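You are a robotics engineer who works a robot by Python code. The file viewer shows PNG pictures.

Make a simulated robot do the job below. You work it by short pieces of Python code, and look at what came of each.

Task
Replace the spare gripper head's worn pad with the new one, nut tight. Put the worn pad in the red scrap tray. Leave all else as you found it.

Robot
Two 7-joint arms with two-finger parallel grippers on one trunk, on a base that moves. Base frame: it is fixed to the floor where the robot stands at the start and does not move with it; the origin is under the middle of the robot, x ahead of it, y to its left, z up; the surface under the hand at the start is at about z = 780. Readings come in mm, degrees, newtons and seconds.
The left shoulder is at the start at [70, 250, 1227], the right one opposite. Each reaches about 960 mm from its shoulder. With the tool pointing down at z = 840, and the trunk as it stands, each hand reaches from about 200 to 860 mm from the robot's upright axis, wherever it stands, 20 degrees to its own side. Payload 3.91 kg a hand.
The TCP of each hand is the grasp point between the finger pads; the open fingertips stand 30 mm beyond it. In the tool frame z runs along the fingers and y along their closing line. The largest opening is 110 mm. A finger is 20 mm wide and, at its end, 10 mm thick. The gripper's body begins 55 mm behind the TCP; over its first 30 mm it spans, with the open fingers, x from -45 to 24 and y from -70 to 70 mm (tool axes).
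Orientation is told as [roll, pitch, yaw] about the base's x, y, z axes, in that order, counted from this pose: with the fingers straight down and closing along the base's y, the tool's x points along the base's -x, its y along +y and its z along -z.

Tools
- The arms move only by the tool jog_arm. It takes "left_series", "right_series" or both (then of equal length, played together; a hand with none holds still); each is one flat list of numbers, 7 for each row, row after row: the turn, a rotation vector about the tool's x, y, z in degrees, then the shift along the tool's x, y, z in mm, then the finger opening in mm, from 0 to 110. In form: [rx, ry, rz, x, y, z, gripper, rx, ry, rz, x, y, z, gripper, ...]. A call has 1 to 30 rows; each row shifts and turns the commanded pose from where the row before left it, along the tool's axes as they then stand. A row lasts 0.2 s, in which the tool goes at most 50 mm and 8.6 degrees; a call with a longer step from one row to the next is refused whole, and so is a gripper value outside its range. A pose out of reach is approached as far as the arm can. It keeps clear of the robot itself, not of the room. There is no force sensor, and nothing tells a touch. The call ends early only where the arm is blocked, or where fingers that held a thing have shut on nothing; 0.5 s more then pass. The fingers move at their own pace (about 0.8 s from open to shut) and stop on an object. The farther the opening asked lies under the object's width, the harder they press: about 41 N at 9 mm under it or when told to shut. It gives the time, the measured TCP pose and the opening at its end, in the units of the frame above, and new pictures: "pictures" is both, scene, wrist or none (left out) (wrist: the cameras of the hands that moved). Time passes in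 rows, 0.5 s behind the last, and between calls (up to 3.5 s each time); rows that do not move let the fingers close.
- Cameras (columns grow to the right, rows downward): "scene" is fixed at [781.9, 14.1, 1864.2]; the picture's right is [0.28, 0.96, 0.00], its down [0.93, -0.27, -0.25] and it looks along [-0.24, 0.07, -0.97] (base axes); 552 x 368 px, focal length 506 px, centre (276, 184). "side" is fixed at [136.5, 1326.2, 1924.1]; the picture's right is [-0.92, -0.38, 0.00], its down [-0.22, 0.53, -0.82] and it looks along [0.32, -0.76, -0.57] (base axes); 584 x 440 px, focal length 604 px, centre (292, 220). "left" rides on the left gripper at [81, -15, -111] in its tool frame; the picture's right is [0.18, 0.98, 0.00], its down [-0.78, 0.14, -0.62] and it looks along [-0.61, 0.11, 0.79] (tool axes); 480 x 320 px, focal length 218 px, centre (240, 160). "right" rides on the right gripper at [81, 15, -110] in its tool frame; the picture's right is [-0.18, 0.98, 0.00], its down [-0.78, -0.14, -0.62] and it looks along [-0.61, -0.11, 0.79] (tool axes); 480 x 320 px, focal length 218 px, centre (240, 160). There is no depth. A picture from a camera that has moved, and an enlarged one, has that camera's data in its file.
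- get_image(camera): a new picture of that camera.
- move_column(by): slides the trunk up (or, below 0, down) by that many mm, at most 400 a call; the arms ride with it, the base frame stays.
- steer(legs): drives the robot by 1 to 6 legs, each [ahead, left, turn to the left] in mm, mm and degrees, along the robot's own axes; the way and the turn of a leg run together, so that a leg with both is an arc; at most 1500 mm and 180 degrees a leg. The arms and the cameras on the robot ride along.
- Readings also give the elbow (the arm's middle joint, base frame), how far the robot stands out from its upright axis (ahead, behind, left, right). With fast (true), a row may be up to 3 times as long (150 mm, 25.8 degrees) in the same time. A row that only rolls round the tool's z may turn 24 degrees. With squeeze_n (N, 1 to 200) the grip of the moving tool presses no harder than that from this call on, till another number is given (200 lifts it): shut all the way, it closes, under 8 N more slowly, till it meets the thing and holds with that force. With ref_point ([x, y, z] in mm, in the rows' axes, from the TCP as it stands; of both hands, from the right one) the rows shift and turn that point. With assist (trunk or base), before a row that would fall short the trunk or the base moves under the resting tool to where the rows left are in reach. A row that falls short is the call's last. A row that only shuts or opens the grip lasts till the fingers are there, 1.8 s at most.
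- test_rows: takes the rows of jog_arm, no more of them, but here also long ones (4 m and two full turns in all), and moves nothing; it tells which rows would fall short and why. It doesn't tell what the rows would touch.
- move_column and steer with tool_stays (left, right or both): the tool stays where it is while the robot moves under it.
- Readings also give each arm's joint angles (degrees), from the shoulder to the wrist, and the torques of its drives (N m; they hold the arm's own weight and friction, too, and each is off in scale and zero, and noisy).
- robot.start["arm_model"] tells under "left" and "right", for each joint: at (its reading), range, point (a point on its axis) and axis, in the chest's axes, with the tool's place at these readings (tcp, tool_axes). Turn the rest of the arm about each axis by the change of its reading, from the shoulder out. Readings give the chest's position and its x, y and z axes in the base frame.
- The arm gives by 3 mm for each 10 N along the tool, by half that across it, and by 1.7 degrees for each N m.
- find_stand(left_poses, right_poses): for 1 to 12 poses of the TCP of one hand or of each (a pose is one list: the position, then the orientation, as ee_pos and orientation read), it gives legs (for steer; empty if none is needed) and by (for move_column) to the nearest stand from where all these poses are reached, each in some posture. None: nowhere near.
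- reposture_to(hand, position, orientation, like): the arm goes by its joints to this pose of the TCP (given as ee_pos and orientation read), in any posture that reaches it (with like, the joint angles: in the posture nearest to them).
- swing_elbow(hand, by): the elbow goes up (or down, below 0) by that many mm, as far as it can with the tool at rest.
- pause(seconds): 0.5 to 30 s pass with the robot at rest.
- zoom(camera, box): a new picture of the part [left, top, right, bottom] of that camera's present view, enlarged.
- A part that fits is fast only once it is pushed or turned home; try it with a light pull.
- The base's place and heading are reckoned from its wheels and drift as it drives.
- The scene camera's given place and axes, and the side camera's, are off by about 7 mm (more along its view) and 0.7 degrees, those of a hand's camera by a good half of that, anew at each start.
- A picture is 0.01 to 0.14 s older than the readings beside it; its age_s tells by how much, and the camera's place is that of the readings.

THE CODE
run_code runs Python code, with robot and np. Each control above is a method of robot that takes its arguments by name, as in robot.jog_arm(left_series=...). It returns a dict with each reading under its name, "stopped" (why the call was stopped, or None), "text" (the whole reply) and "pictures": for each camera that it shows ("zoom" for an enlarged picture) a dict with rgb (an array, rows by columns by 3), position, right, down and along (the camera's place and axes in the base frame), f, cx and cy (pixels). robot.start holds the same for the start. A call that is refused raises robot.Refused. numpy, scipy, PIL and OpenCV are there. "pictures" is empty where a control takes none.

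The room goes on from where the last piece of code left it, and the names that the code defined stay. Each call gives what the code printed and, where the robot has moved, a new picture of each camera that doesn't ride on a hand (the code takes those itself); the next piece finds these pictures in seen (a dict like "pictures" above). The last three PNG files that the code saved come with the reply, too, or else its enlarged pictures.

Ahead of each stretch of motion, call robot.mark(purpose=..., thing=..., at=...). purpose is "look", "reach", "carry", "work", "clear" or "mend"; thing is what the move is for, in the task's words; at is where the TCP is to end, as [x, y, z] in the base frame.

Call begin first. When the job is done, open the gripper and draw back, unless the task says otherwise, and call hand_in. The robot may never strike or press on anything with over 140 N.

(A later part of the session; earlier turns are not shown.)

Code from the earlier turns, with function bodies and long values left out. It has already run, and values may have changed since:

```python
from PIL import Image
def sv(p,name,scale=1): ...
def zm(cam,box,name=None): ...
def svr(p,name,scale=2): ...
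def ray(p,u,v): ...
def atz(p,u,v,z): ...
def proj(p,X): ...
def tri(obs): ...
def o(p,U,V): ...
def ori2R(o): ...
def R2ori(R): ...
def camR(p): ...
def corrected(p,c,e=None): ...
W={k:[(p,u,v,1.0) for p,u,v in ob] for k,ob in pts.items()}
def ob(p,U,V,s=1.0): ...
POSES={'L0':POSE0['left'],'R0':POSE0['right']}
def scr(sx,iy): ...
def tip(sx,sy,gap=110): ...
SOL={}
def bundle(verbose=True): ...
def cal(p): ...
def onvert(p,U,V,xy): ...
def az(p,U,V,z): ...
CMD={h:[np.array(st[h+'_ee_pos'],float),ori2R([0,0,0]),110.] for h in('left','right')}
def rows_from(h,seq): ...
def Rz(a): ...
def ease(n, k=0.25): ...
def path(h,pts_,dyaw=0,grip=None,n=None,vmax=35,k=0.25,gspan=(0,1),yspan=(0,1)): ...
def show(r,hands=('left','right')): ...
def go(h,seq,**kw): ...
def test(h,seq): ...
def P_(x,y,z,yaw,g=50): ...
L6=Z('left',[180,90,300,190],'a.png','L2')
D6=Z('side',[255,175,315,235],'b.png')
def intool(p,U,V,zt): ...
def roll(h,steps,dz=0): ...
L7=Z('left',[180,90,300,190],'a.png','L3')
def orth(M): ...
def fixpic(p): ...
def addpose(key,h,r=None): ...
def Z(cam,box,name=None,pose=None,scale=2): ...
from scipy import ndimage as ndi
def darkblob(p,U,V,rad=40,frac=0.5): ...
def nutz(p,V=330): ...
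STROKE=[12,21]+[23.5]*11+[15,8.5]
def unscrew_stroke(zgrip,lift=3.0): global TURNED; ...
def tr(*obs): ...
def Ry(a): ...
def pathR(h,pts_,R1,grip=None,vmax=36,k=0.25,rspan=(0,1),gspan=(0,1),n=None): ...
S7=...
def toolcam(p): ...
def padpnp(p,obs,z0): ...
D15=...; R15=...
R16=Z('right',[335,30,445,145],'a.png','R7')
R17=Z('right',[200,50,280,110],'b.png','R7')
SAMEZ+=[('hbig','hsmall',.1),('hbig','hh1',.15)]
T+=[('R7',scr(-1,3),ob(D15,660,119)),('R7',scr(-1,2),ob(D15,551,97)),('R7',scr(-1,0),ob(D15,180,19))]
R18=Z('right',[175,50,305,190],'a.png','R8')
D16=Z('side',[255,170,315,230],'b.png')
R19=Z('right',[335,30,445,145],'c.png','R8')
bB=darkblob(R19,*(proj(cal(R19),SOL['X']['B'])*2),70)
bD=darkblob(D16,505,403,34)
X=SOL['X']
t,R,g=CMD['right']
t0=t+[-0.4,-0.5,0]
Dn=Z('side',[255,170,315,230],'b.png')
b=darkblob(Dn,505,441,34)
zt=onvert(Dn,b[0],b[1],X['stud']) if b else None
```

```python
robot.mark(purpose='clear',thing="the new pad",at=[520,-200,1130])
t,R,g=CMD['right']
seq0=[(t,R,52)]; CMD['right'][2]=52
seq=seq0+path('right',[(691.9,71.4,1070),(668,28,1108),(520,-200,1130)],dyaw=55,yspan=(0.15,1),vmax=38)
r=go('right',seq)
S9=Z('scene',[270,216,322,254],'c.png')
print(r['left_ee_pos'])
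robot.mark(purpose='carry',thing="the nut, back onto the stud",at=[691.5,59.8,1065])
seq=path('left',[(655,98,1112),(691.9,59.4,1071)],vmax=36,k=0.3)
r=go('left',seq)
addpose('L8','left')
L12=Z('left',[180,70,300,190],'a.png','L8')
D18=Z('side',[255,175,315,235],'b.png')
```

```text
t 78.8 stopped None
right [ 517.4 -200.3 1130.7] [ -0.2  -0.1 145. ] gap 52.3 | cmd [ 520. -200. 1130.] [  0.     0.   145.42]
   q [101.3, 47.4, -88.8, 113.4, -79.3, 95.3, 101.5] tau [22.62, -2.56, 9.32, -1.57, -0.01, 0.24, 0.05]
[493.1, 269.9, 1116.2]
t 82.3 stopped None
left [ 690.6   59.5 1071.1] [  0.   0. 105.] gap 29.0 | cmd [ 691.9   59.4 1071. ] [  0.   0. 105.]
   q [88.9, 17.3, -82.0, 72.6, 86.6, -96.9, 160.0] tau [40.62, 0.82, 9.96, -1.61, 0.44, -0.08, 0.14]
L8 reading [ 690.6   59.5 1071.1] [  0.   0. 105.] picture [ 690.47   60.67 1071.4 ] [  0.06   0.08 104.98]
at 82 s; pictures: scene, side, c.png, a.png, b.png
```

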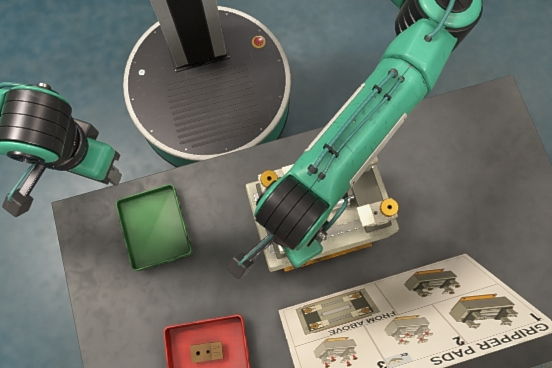

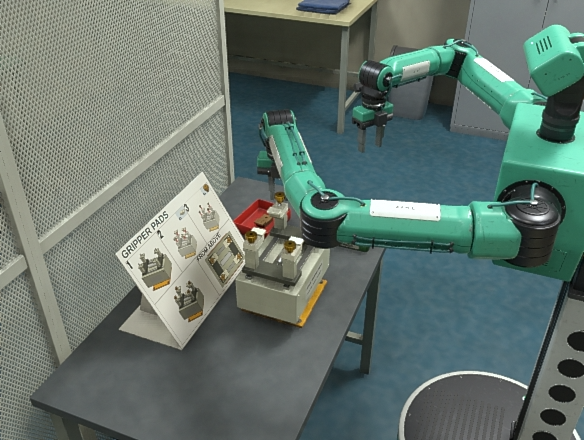

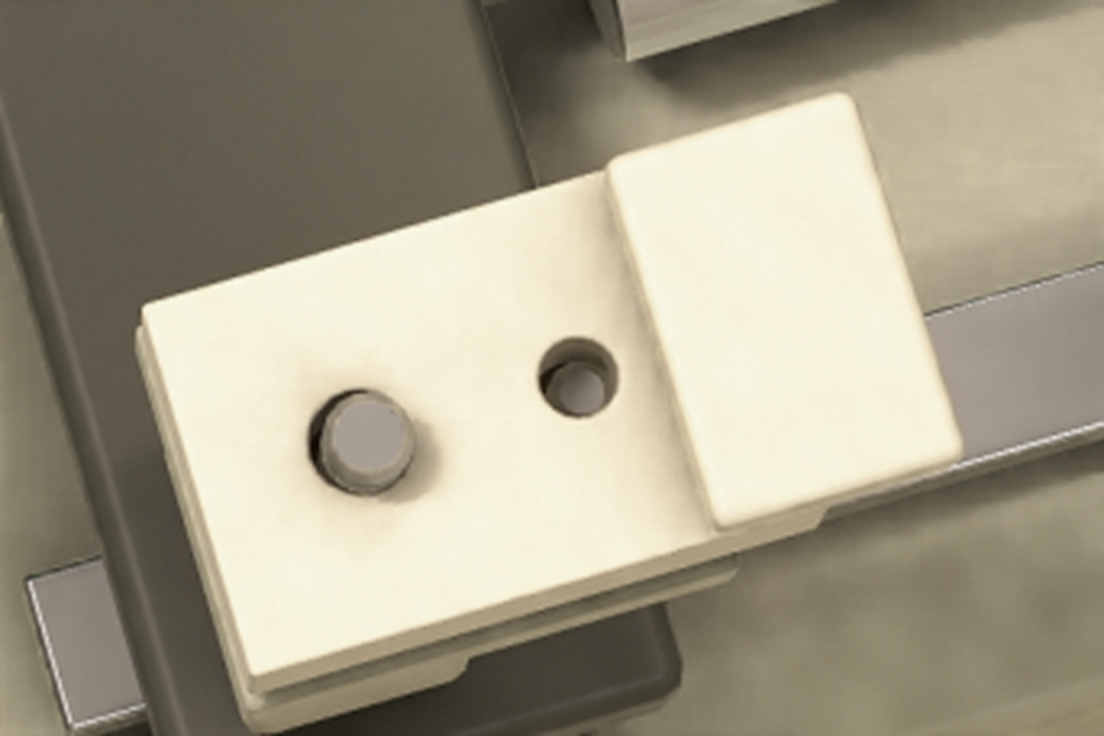

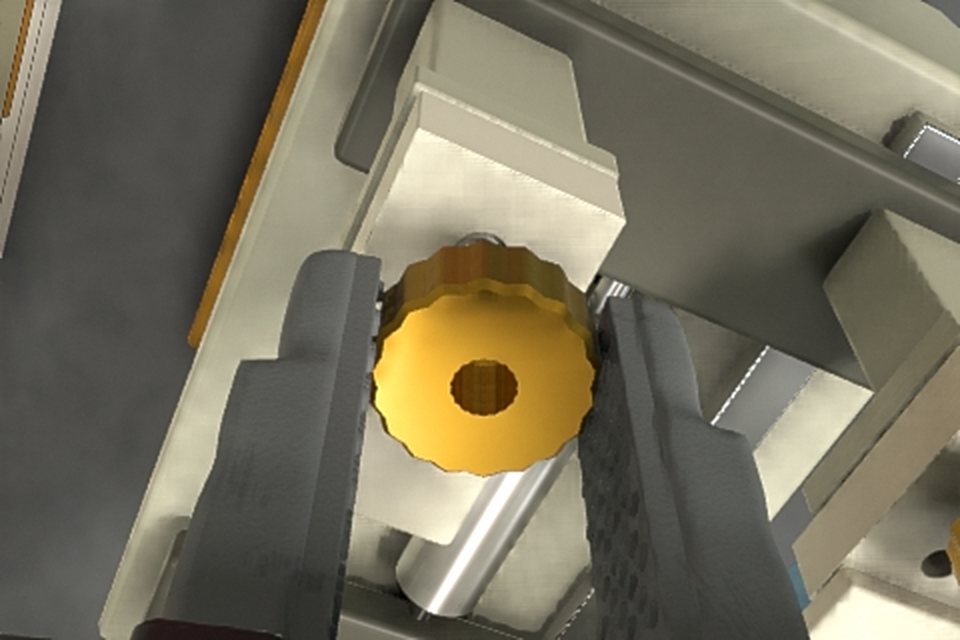

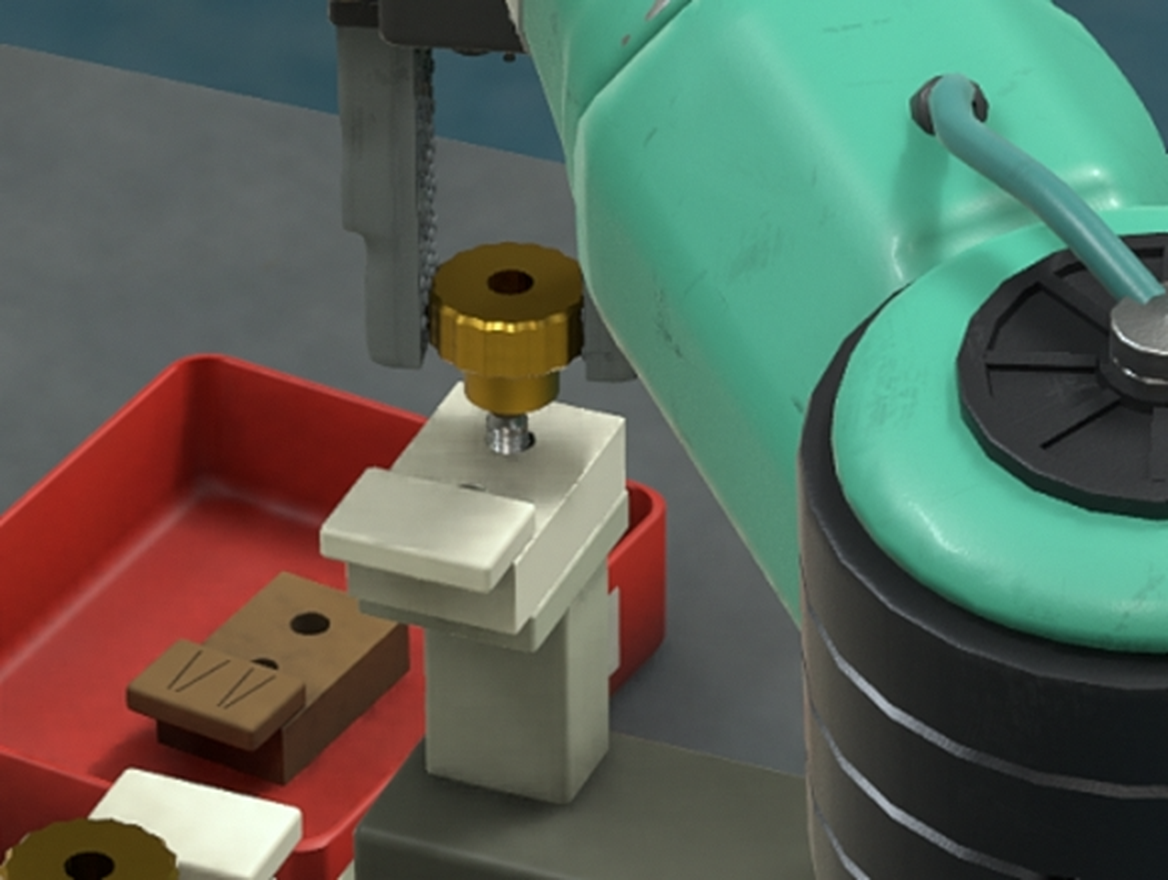

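```python
bD=darkblob(D18,510,282,34); print(bD)
W['nut2']=[ob(L12,484,387.5,.5),ob(D18,*bD[:2],.5)]
W['NheelN']=[ob(S9,142,305),ob(D18,626,418),ob(L12,626,217)]
W['NheelF']=[ob(S9,250,675),ob(D18,459,381),ob(L12,418,126)]
SAMEZ+=[('Apin','NheelN',.2),('Apin','NheelF',.2)]
L13=Z('left',[320,100,440,210],'a.png','L8')
uv=proj(cal(L13),SOL['X']['B'])*2; print(uv)
bundle(False); X=SOL['X']
for k in ('nut2','stud','A','NheelN','NheelF'): print(k,X[k])
print(SOL['E']['L8'])
```

```text
(np.float64(510.8991936884777), np.float64(282.77707685663864), np.int64(212))
[311.91 457.84]
nut2 [ 689.99   59.25 1054.61]
stud [ 690.99   59.48 1026.22]
A [ 690.97   59.45 1043.09]
NheelN [ 673.72   43.92 1019.7 ]
NheelF [ 707.4    44.05 1019.75]
[-0.71 -0.03  0.13  0.    0.02 -0.01]
at 82 s; pictures: a.png
```

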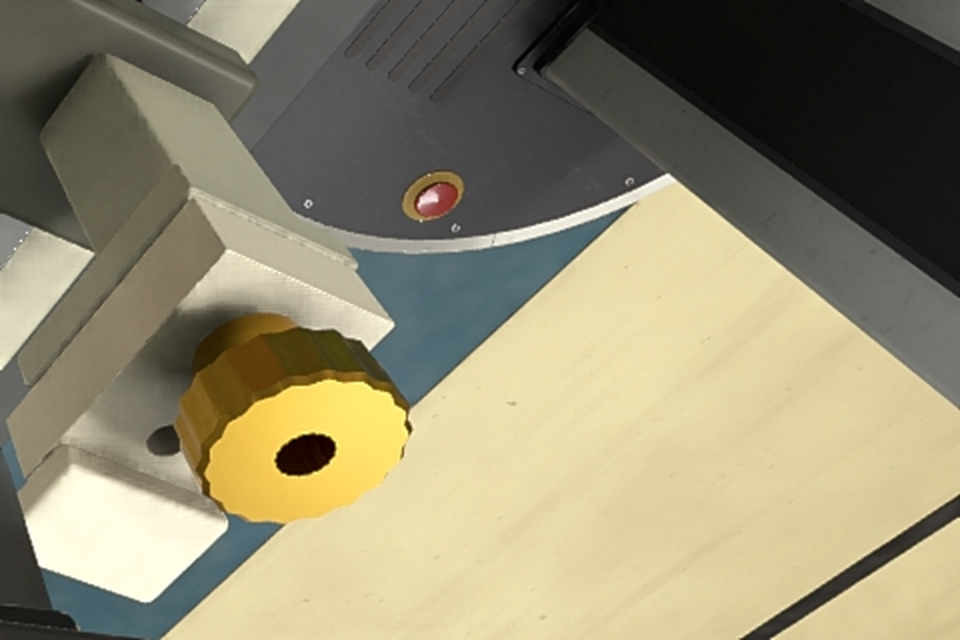

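```python
A=SOL['X']['A']; ZN0=nutz(D6,335)[1][2]; print(ZN0)
t,R,g=CMD['left']; t0=t+[0.8,0.1,0]
r=go('left',[(t0+[0,0,-dz],R,g) for dz in (1.2,3,4.8,6.4,7.8)])
D19=Z('side',[255,175,315,235],'b.png'); b=nutz(D19,312); print(b,b[1][2]-ZN0)
addpose('L9','left'); L14=Z('left',[180,90,300,190],'a.png','L9')
```

```text
1042.8797729223757
t 83.6 stopped None
left [ 690.7   60.6 1064.7] [  0.   -0.1 105. ] gap 29.0 | cmd [ 692.7   59.5 1063.2] [  0.   0. 105.]
   q [88.3, 17.2, -82.2, 72.4, 86.1, -96.5, 159.8] tau [37.29, -0.96, 8.91, -1.03, 0.64, 0.23, 0.2]
((np.float64(505.940042168187), np.float64(313.38780226434), np.int64(211)), array([ 690.91,   59.43, 1047.84])) 4.960287229397181
L9 reading [ 690.7   60.6 1064.7] [  0.   -0.1 105. ] picture [ 691.17   61.14 1064.88] [  0.07  -0.12 104.96]
at 84 s; pictures: scene, side, b.png, a.png
```

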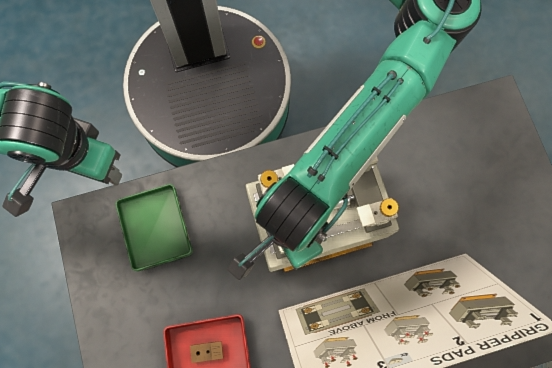

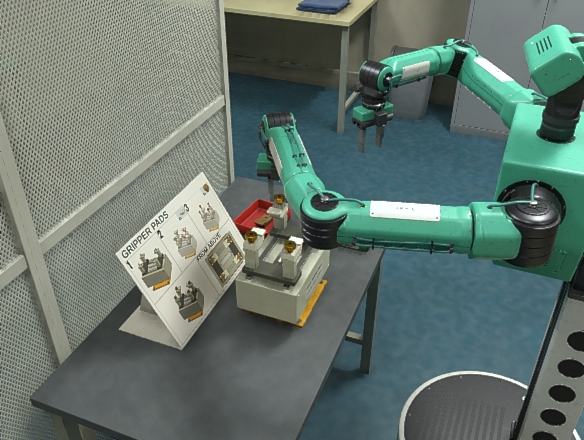

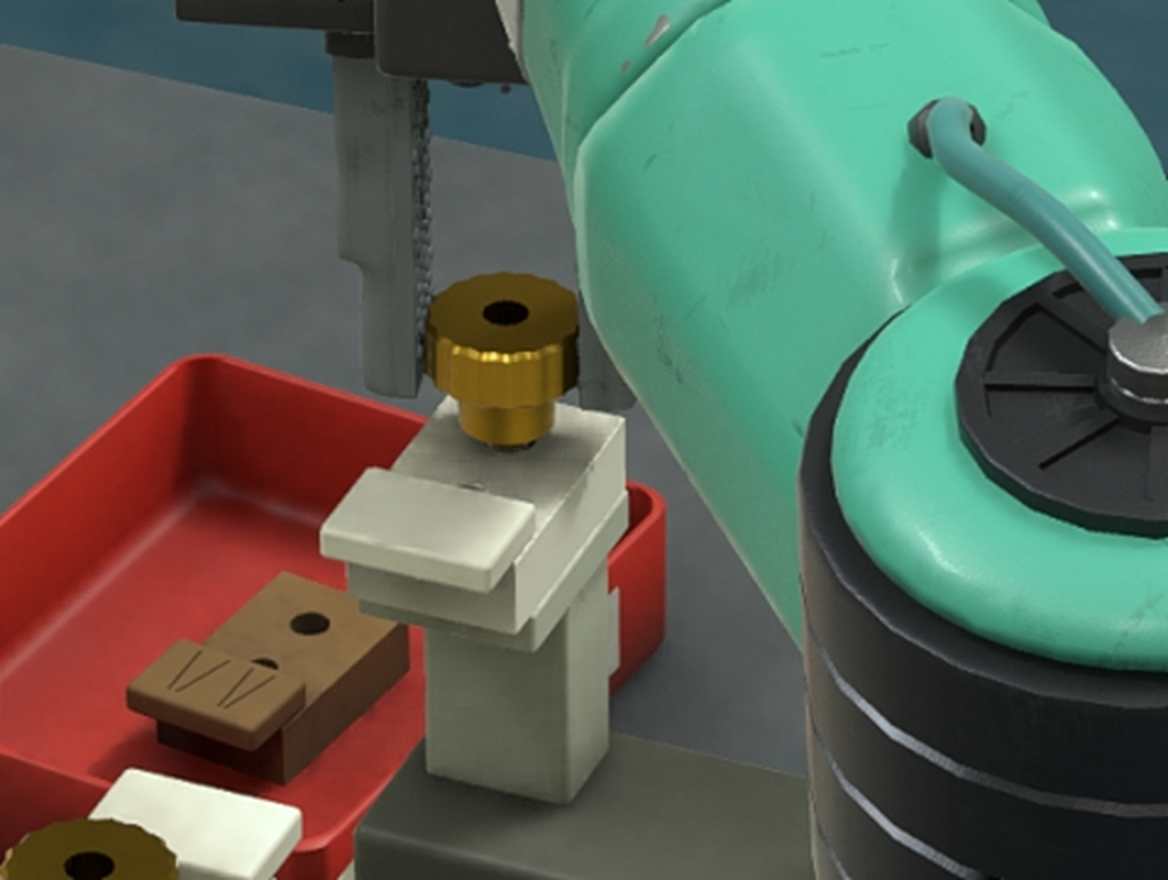

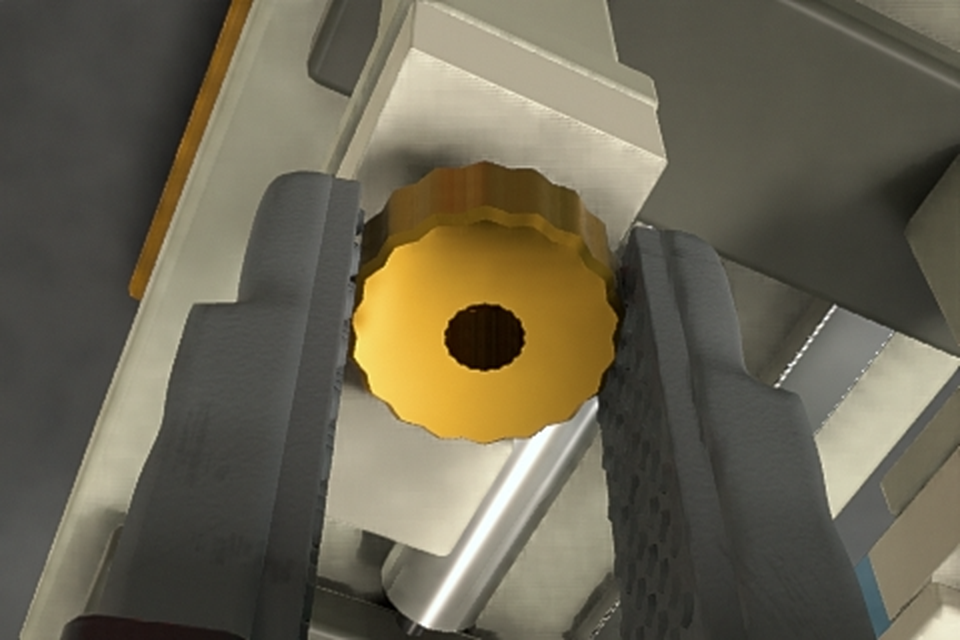

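```python
robot.mark(purpose='work',thing="screw the nut down tight",at=[691,59.4,1060])
NUTXY=np.array([692.5,58.7])
t,R,g=CMD['left']; steps=[6,10,15,20]+[23]*10+[20,9,5]; print(sum(steps))
seq=[];a=0
for s in steps:
    a+=s; w=min(1,a/120)
    seq.append((np.array([*(t[:2]*(1-w)+NUTXY*w),t[2]-1.0*a/315]),Rz(-a)@R,g))
r=go('left',seq)
D20=Z('side',[255,175,315,235],'b.png'); b=nutz(D20,318); print(b,b[1][2]-ZN0)
addpose('L10','left'); L15=Z('left',[180,90,300,190],'a.png','L10')
```

```text
315
t 87.3 stopped None
left [ 689.5   58.7 1063.9] [  0.1  -0.2 149.6] gap 29.0 | cmd [ 692.5   58.7 1062.2] [  0.   0. 150.]
   q [89.9, 17.3, -85.2, 72.4, 88.4, -94.5, -155.4] tau [36.59, -1.88, 9.09, -1.05, 0.71, 0.34, 0.19]
((np.float64(505.69844261900903), np.float64(318.0085067916544), np.int64(215)), array([ 690.96,   59.45, 1046.83])) 3.953492954167814
L10 reading [ 689.5   58.7 1063.9] [  0.1  -0.2 149.6] picture [ 690.93   60.83 1063.19] [  0.02  -0.2  149.67]
at 87 s; pictures: scene, side, b.png, a.png
```

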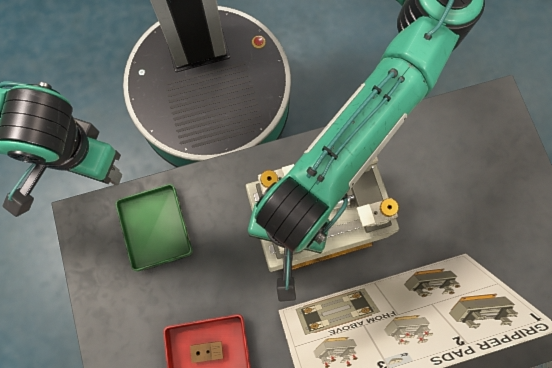

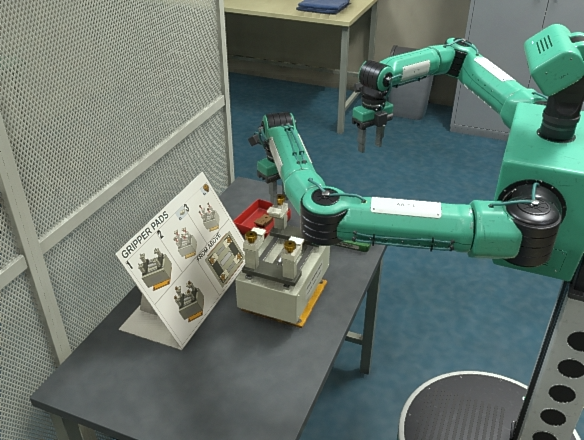

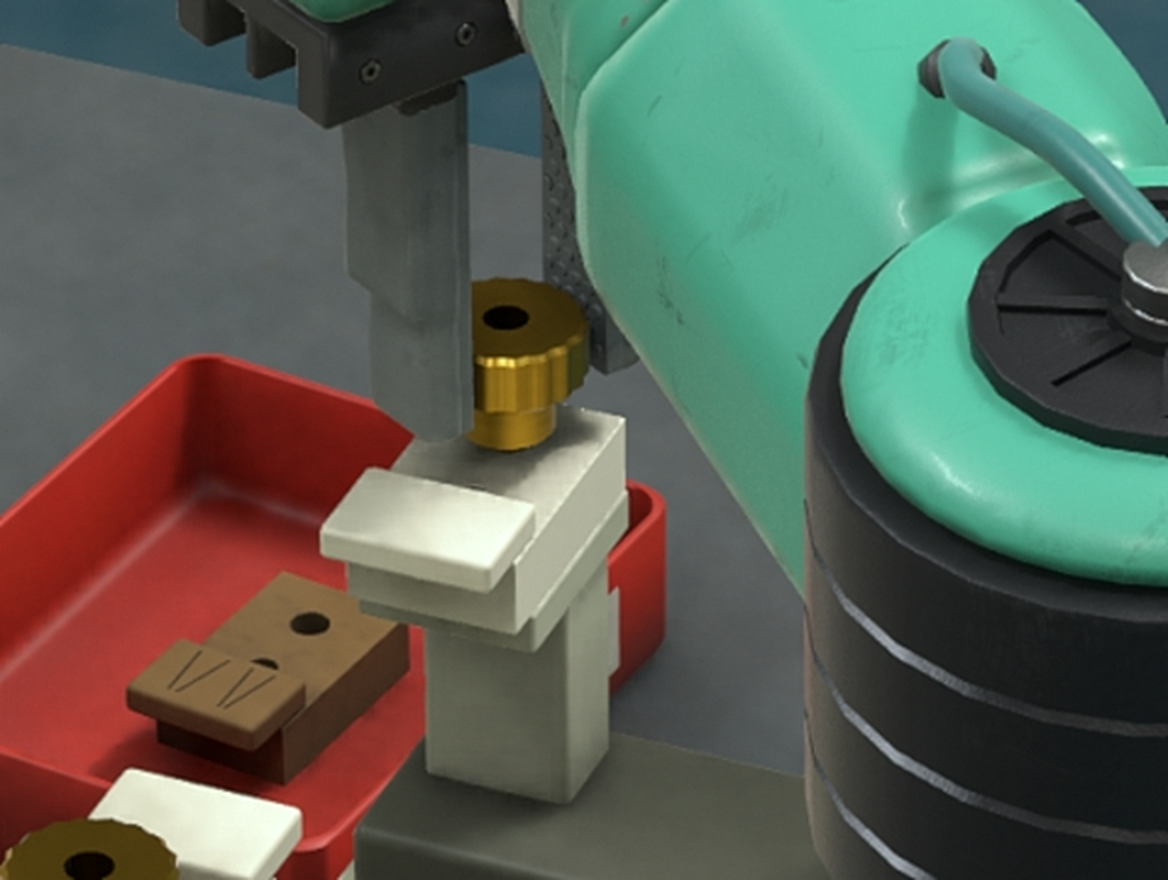

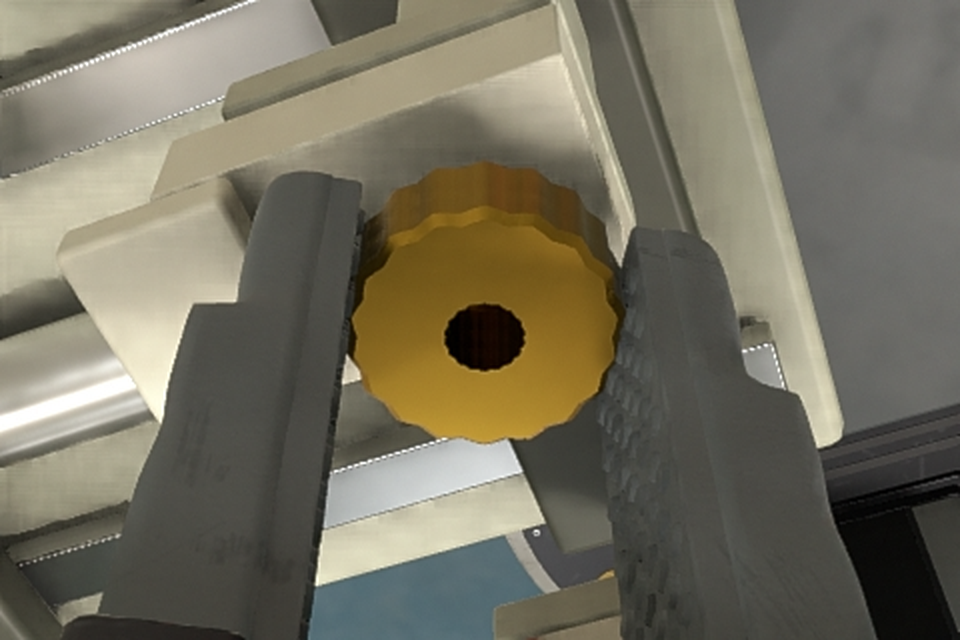

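```python
NUTXY=np.array([692.0,58.8])
def rewind(zgrip,steps=STROKE):
    t,R,g=CMD['left']; seq=[(t,R,39)]; a=0; tot=sum(steps)
    for s in steps:
        a+=s; seq.append((np.array([*NUTXY,t[2]+(zgrip-t[2])*a/tot]),Rz(a)@R,39))
    t1,R1_,_=seq[-1]; seq.append((t1,R1_,15))
    return go('left',seq)
hgt=3.95
for i in range(3):
    rewind(1059.8+hgt)
    r=go('left',roll('left',[-s for s in STROKE],-1.3))
    Dn=Z('side',[255,175,315,235],'b.png'); b=nutz(Dn,336-(hgt-1.1)*4.56); h2=b[1][2]-ZN0; print('height',h2,b[0])
    dz=hgt-h2; hgt=h2
    if abs(dz-1.09)>0.3: break
addpose('L11','left'); L16=Z('left',[180,90,300,190],'a.png','L11')
```

```text
t 91.6 stopped None
left [ 690.6   58.5 1064.2] [  0.   -0.1 105. ] gap 28.2 | cmd [ 692.     58.8  1063.75] [  0.   0. 105.]
   q [87.5, 17.1, -81.6, 72.6, 85.1, -96.5, 160.0] tau [39.59, 0.92, 9.09, -0.44, 0.96, -0.53, 0.24]
t 95.0 stopped None
left [ 691.1   58.1 1061.9] [  0.   -0.1 149.6] gap 28.2 | cmd [ 692.     58.8  1062.45] [  0.   0. 150.]
   q [89.8, 17.4, -85.2, 72.5, 88.2, -94.3, -155.3] tau [37.76, -1.23, 9.34, 0.36, 1.61, -0.5, 0.3]
height 2.819835200862599 (np.float64(505.98017079559077), np.float64(323.2001699504623), np.int64(214))
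t 99.3 stopped None
left [ 690.6   57.9 1062.3] [ -0.1  -0.1 105. ] gap 29.1 | cmd [ 692.     58.8  1062.62] [  0.   0. 105.]
   q [88.0, 17.1, -82.1, 72.5, 85.6, -96.4, 160.0] tau [40.13, -0.27, 9.3, -0.9, 0.83, -0.24, 0.17]
t 102.7 stopped None
left [ 690.8   59.  1060.1] [  0.   -0.1 149.7] gap 29.1 | cmd [ 692.     58.8  1061.32] [  0.   0. 150.]
   q [89.7, 17.3, -85.1, 72.5, 88.1, -94.4, -155.2] tau [37.91, -0.84, 9.45, -0.28, 1.46, -0.4, 0.17]
height 1.7431276768734278 (np.float64(506.1956909682792), np.float64(328.12793740188954), np.int64(216))
t 107.0 stopped None
left [ 690.4   58.5 1059.7] [  0.2   0.  105.1] gap 28.6 | cmd [ 692.     58.8  1061.54] [  0.   0. 105.]
   q [87.4, 17.0, -81.6, 72.3, 85.3, -96.5, 160.0] tau [39.4, 0.54, 8.82, 0.22, 0.81, -0.19, 0.22]
t 110.4 stopped None
left [ 691.3   59.6 1059.9] [  0.2   0.1 149.7] gap 28.6 | cmd [ 692.     58.8  1060.24] [  0.   0. 150.]
   q [89.9, 17.5, -85.7, 72.5, 88.6, -93.8, -155.3] tau [37.82, -1.21, 9.87, -0.3, 1.62, -0.43, 0.14]
height 0.635871797861455 (np.float64(506.0285887509897), np.float64(333.196884920635), np.int64(220))
L11 reading [ 691.3   59.6 1059.9] [  0.2   0.1 149.7] picture [ 691.36   59.4  1060.23] [  0.25   0.02 149.7 ]
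at 110 s; pictures: scene, side, b.png, a.png
```

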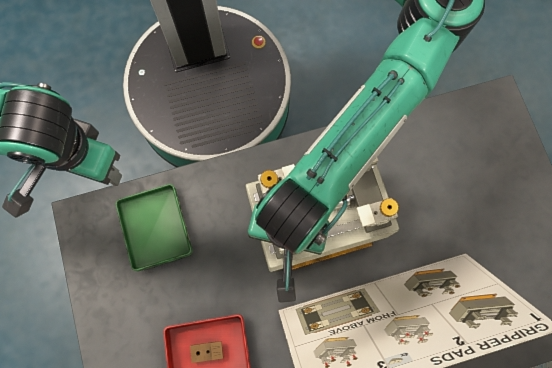

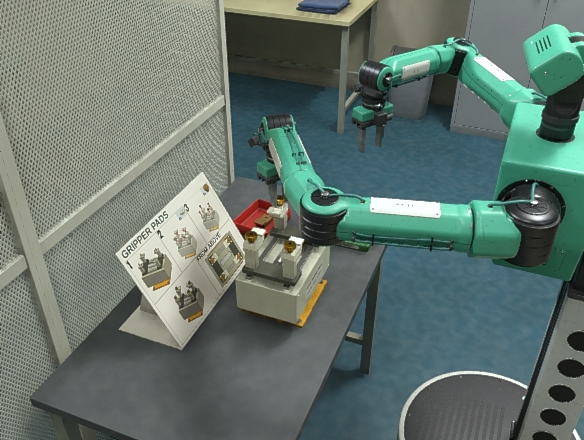

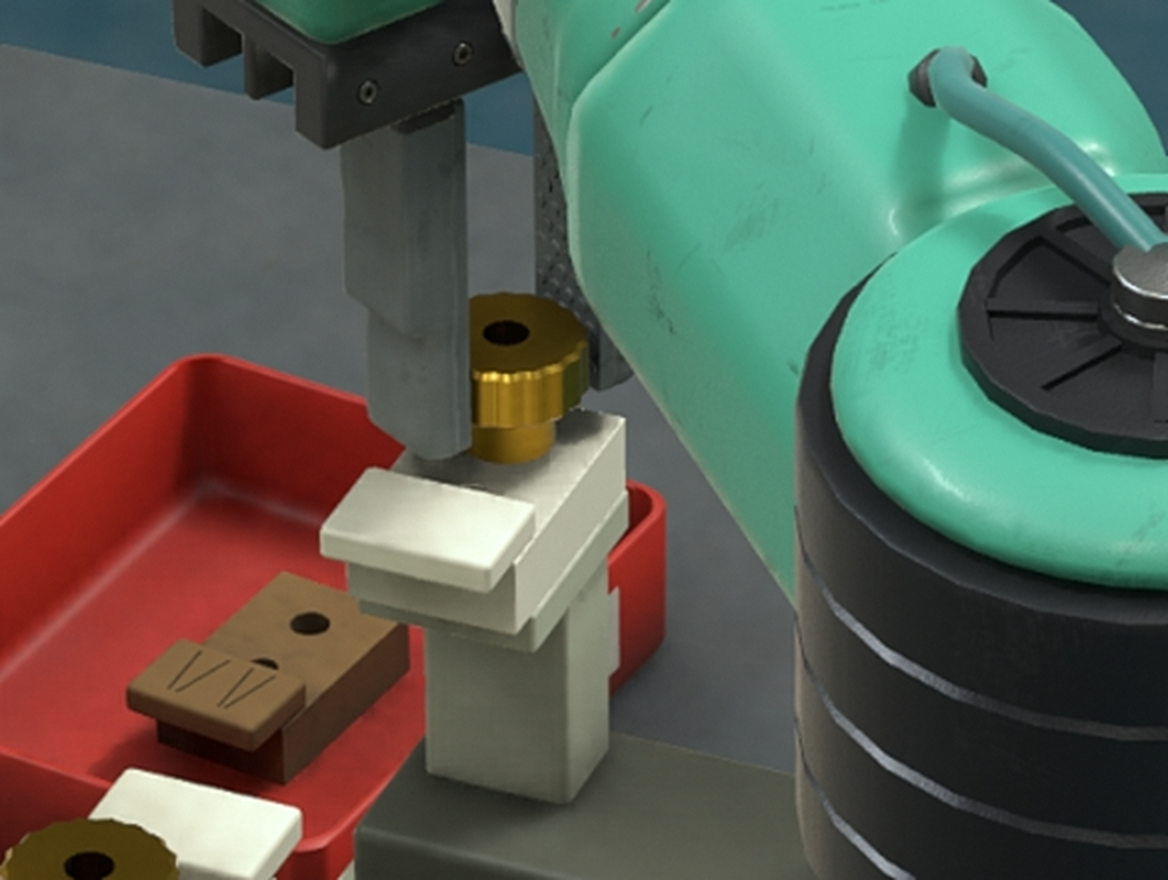

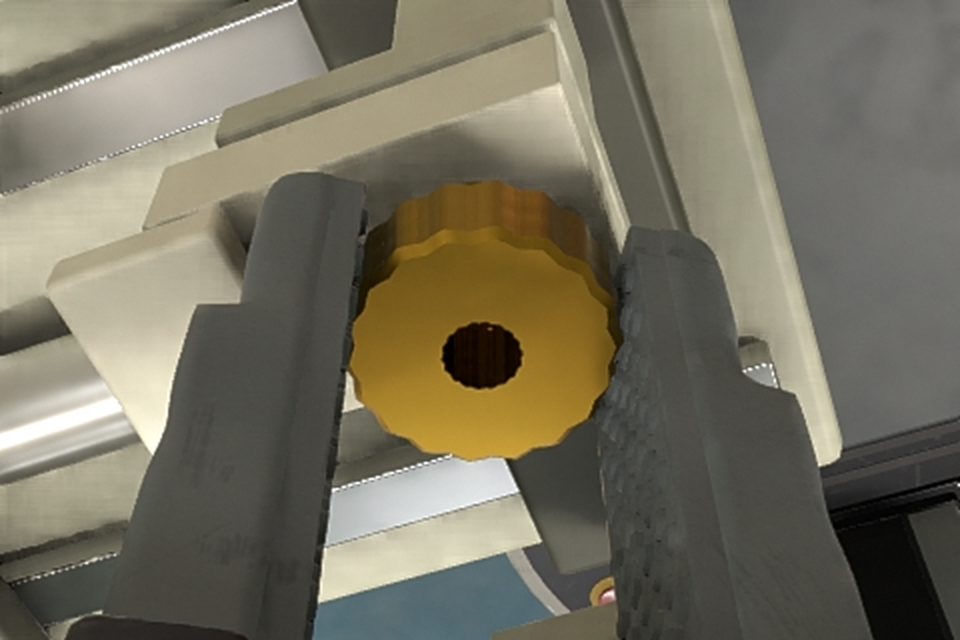

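```python
rewind(1060.6,[12,21]+[23.5]*9+[15,10.5])
addpose('L12','left'); Lg=Z('left',[180,90,300,190],'a.png','L12')
r=go('left',roll('left',[-s for s in (12,21,23,23,23,20,16,12,8,7)],-0.6))
tau0=r['left_joint torques'][6]; turned=165
while turned<215 and abs(r['left_joint torques'][6]-0.2)<0.35:
    r=go('left',roll('left',[-5,-5],-0.03)); turned+=10
print(turned)
addpose('L13','left'); L17=Z('left',[180,90,300,190],'b.png','L13')
Dn=Z('side',[255,175,315,235],'c.png'); print(nutz(Dn,336),ZN0)
```

```text
t 114.3 stopped None
left [ 689.7   57.1 1059.3] [-0.1  0.  60. ] gap 28.6 | cmd [ 692.    58.8 1060.6] [ 0.  0. 60.]
   q [88.0, 17.3, -82.6, 72.8, 85.8, -95.7, 115.2] tau [39.67, 1.74, 9.32, -1.16, 0.16, 0.08, 0.2]
L12 reading [ 689.7   57.1 1059.3] [-0.1  0.  60. ] picture [ 690.46   58.22 1059.59] [-0.14 -0.09 60.06]
t 116.7 stopped None
left [ 691.2   60.9 1058.2] [  -0.1    0.2 -104.9] gap 28.6 | cmd [ 692.    58.8 1060. ] [   0.    0. -105.]
   q [89.4, 17.3, -84.6, 72.4, 87.5, -94.9, -50.0] tau [38.86, -3.6, 10.26, -1.08, 1.25, 0.79, 0.25]
t 117.4 stopped None
left [ 691.5   60.8 1058.2] [  -0.1    0.2 -115.1] gap 28.6 | cmd [ 692.     58.8  1059.97] [   0.    0. -115.]
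   q [89.9, 17.5, -85.6, 72.5, 88.2, -94.2, -60.0] tau [38.55, -2.51, 9.66, 0.18, 1.62, 0.25, 0.19]
t 118.1 stopped None
left [ 691.7   60.6 1058.2] [  -0.1    0.3 -124.6] gap 28.6 | cmd [ 692.     58.8  1059.94] [   0.    0. -125.]
   q [89.7, 17.4, -85.3, 72.5, 87.9, -94.3, -69.8] tau [39.12, -3.24, 9.23, 0.47, 1.73, 0.55, 0.07]
t 118.8 stopped None
left [ 692.4   59.5 1059.7] [  -0.1    0.1 -134.4] gap 28.6 | cmd [ 692.     58.8  1059.91] [   0.    0. -135.]
   q [89.5, 17.4, -85.0, 72.4, 87.7, -94.4, -79.6] tau [39.79, -2.27, 8.79, 0.26, 1.22, 0.23, -0.17]
195
L13 reading [ 692.4   59.5 1059.7] [  -0.1    0.1 -134.4] picture [ 692.23   60.76 1058.8 ] [  -0.08    0.13 -134.4 ]
None 1042.8797729223757
at 119 s; pictures: scene, side, a.png, b.png, c.png
```

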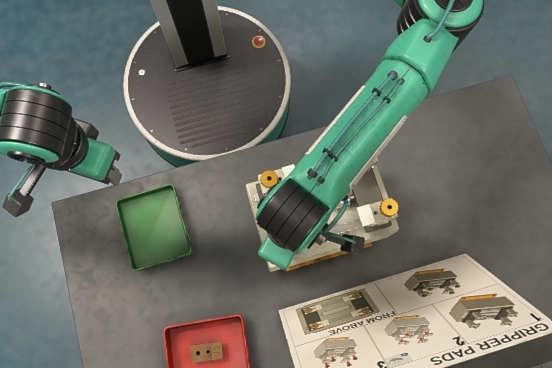

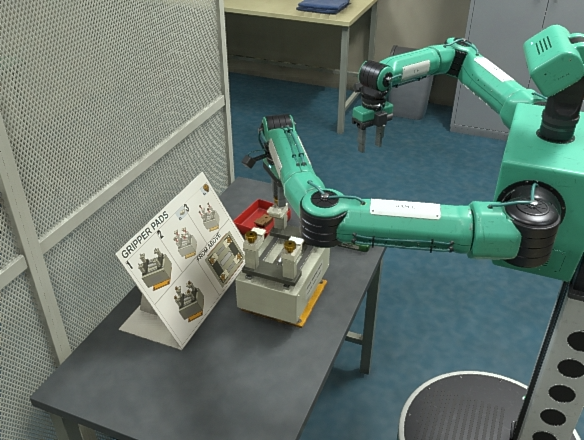

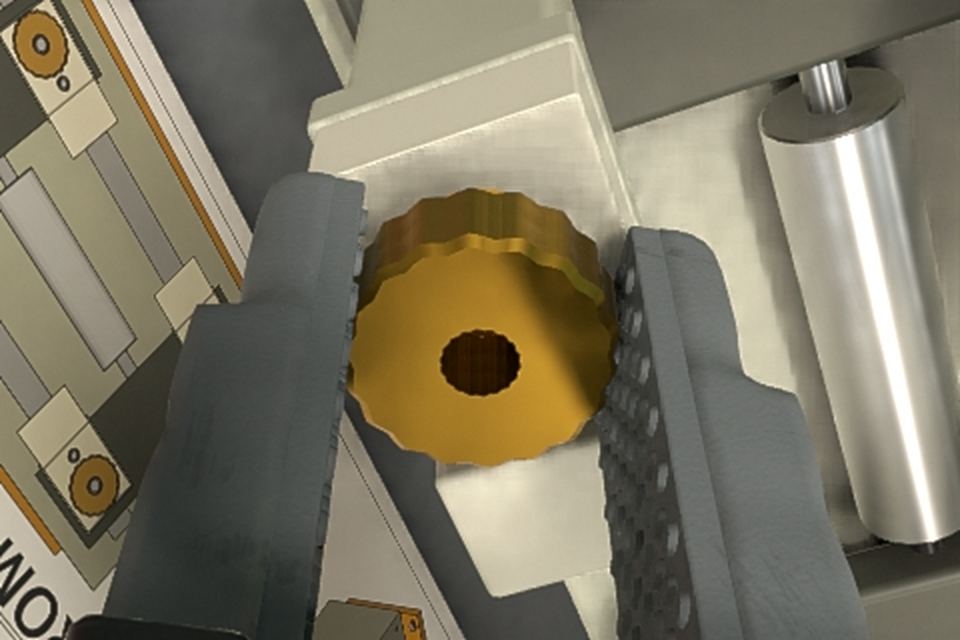

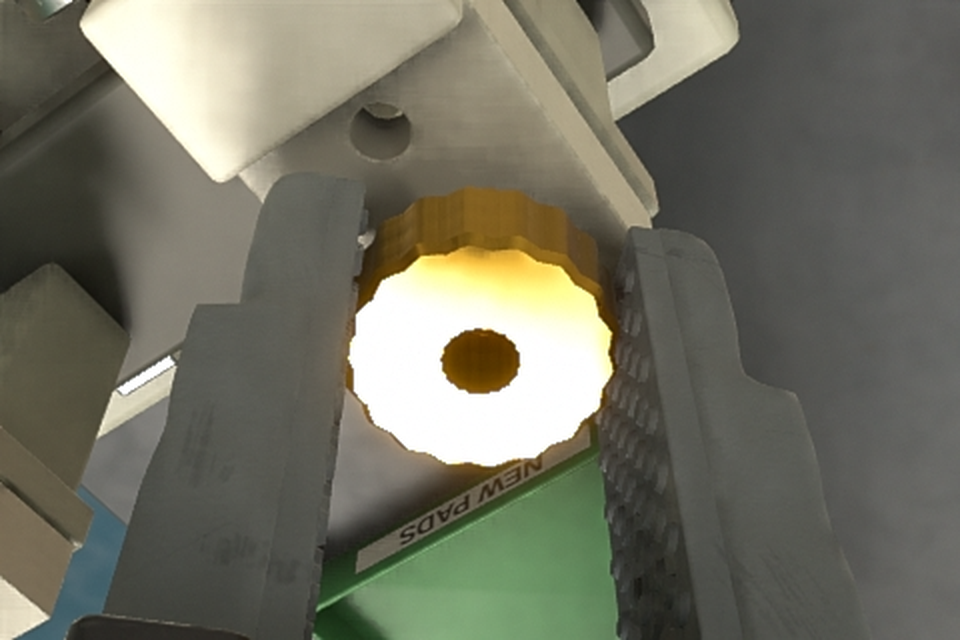

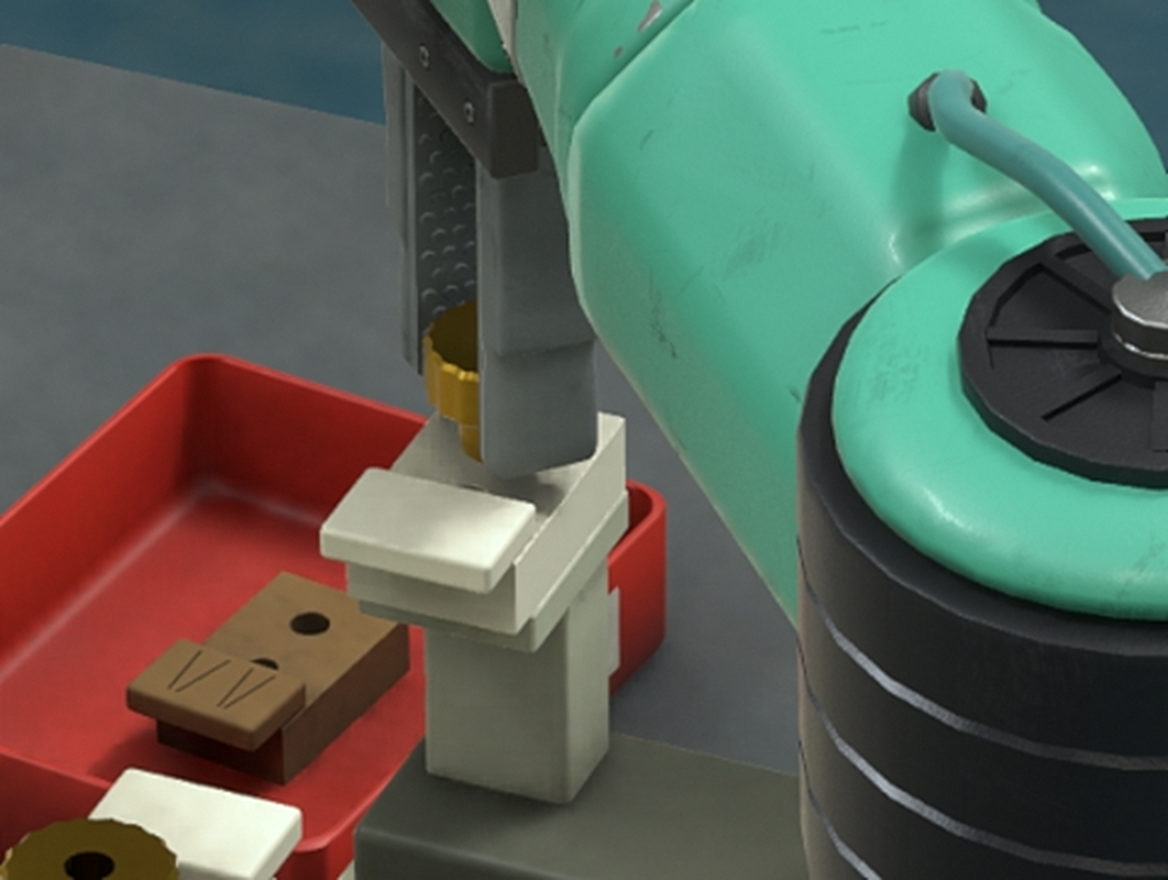

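```python
hist=[0.21-r['left_joint torques'][6]]
for i in range(5):
    r=go('left',roll('left',[-3,-3],0)); turned+=6
    hist.append(0.21-r['left_joint torques'][6])
    if hist[-1]>1.1 or (len(hist)>2 and hist[-1]<hist[-3]+0.06): break
print(turned,np.array(hist))
addpose('L14','left'); L18=Z('left',[180,90,300,190],'b.png','L14')
```

```text
t 119.6 stopped None
left [ 692.3   59.2 1059.8] [   0.     0.2 -140.4] gap 28.6 | cmd [ 692.     58.8  1059.91] [   0.    0. -141.]
   q [89.4, 17.4, -84.8, 72.4, 87.6, -94.5, -85.4] tau [39.77, -2.99, 9.51, -0.07, 1.14, 0.32, -0.18]
t 120.4 stopped None
left [ 692.5   59.  1058.7] [  -0.1    0.2 -146. ] gap 28.7 | cmd [ 692.     58.8  1059.91] [   0.    0. -147.]
   q [89.4, 17.4, -84.8, 72.5, 87.4, -94.5, -91.0] tau [38.93, -0.87, 9.65, -0.1, 0.83, 0.14, -0.41]
t 121.0 stopped None
left [ 690.3   59.6 1057.3] [  -0.1    0.1 -152.1] gap 28.9 | cmd [ 692.     58.8  1059.91] [   0.    0. -153.]
   q [89.9, 17.5, -85.8, 72.7, 88.3, -93.9, -97.0] tau [39.89, -1.54, 9.41, -0.38, 0.83, 0.05, -0.2]
213 [0.38 0.39 0.62 0.41]
L14 reading [ 690.3   59.6 1057.3] [  -0.1    0.1 -152.1] picture [ 690.51   59.64 1057.88] [  -0.17    0.13 -152.17]
at 121 s; pictures: scene, side, b.png
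```

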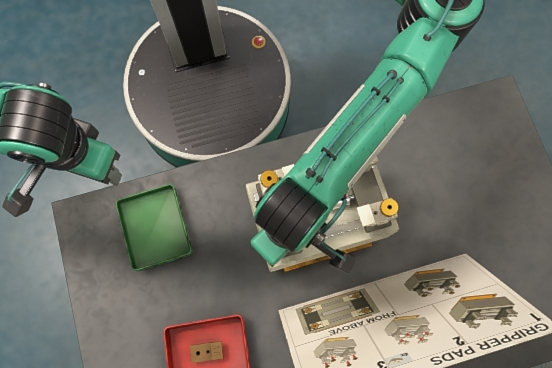

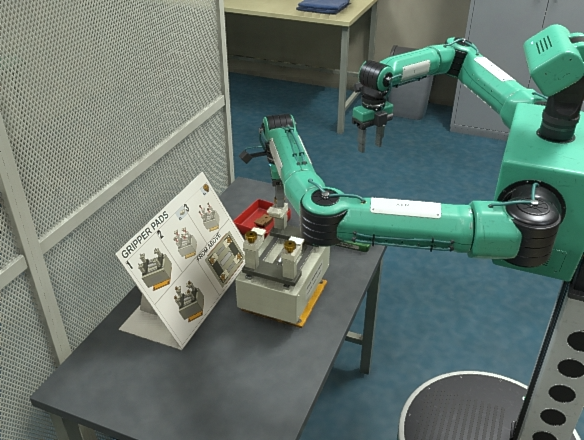

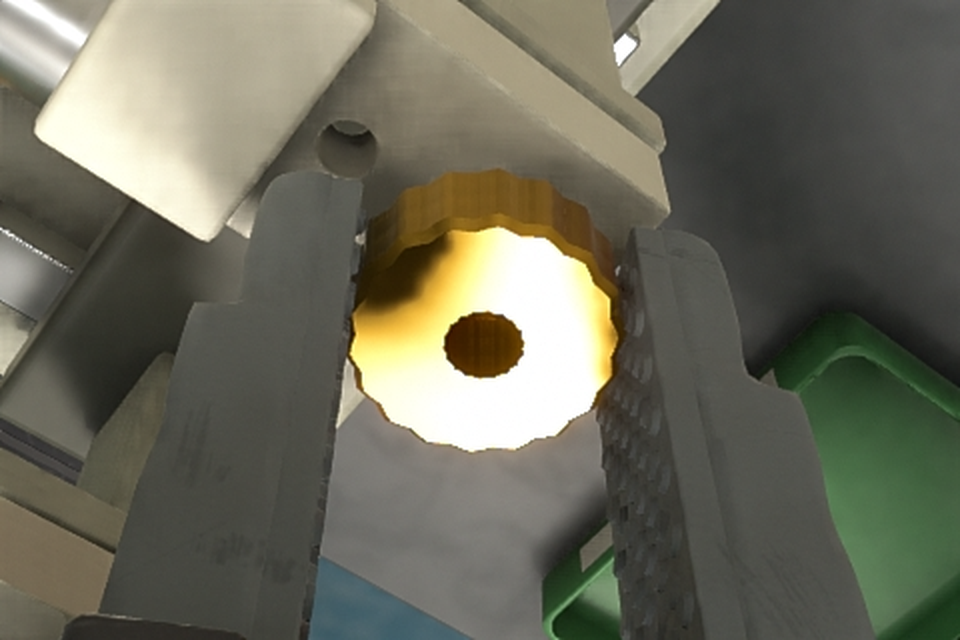

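```python
def ridgephase(p,U,V):
    t,R=POSES[p['pose']]; q=toolcam(p)
    zt=t[2]-1043.0; o_,d=ray(q,U/2,V/2); c=o_+d*(zt-o_[2])/d[2]
    im=np.asarray(p['rgb']).astype(float); g=im[...,0]+im[...,1]
    out=[]
    for rng in ((-60,60),(130,230)):
        th=np.radians(np.arange(rng[0],rng[1],0.5))
        rr=np.arange(13.0,15.4,0.05)
        Pt=c+np.stack([np.outer(np.cos(th),rr),np.outer(np.sin(th),rr),0*np.outer(th,rr)],-1)
        uv=proj(q,Pt); val=ndi.map_coordinates(g,[uv[...,1]-.5,uv[...,0]-.5],order=1)
        prof=(val/val[:,:3].mean(1,keepdims=True)).sum(1); prof=prof-ndi.uniform_filter1d(prof,40)
        z=(prof*np.exp(-18j*th)).sum(); out.append((-np.degrees(np.angle(z))/18)%20)
    yaw=R2ori(R)[2]
    return c,np.array(out),(yaw+180-np.array(out))%20
for n,p,uv in (('start',L6,(484,334)),('loose',L7,(484,334)),('grip',Lg,(480,362)),('195',L17,(480.5,361)),('213',L18,(484,345))): print(n,ridgephase(p,*uv))
```

```text
start (array([ 1.23, -0.17, 16.67]), array([10.  ,  9.09]), array([0.05, 0.96]))
loose (array([ 0.52, -0.04, 17.77]), array([10.28,  9.89]), array([9.55, 9.94]))
grip (array([-2.26,  0.02, 16.44]), array([2.31, 7.54]), array([17.72, 12.49]))
195 (array([-1.99,  0.03, 16.25]), array([5.38, 4.4 ]), array([0.22, 1.2 ]))
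213 (array([ 1.21, -0.18, 14.59]), array([ 0.96, 15.49]), array([ 6.9 , 12.37]))
at 121 s; pictures: none, as the robot has not moved
```

```python
r=go('left',roll('left',[-4,-4,-4,-4,-4],-1.0)); turned+=20
addpose('L15','left'); L19=Z('left',[180,90,300,190],'b.png','L15')
im=np.concatenate([np.asarray(p['rgb'])[70:240,165:320] for p in (Lg,L17,L18,L19)],1)
Image.fromarray(im.astype(np.uint8)).resize((im.shape[1]*3,im.shape[0]*3),Image.LANCZOS).save('c.png')
```

```text
t 122.3 stopped None
left [ 690.3   59.7 1057.3] [  -0.2   -0.1 -172.4] gap 28.5 | cmd [ 692.     58.8  1058.91] [   0.    0. -173.]
   q [89.6, 17.3, -85.3, 72.3, 88.0, -94.4, -117.3] tau [37.88, -0.73, 9.71, -1.17, 0.4, 0.32, -0.06]
L15 reading [ 690.3   59.7 1057.3] [  -0.2   -0.1 -172.4] picture [ 690.02   58.82 1059.02] [  -0.28   -0.07 -172.25]
at 122 s; pictures: scene, side, b.png, c.png
```

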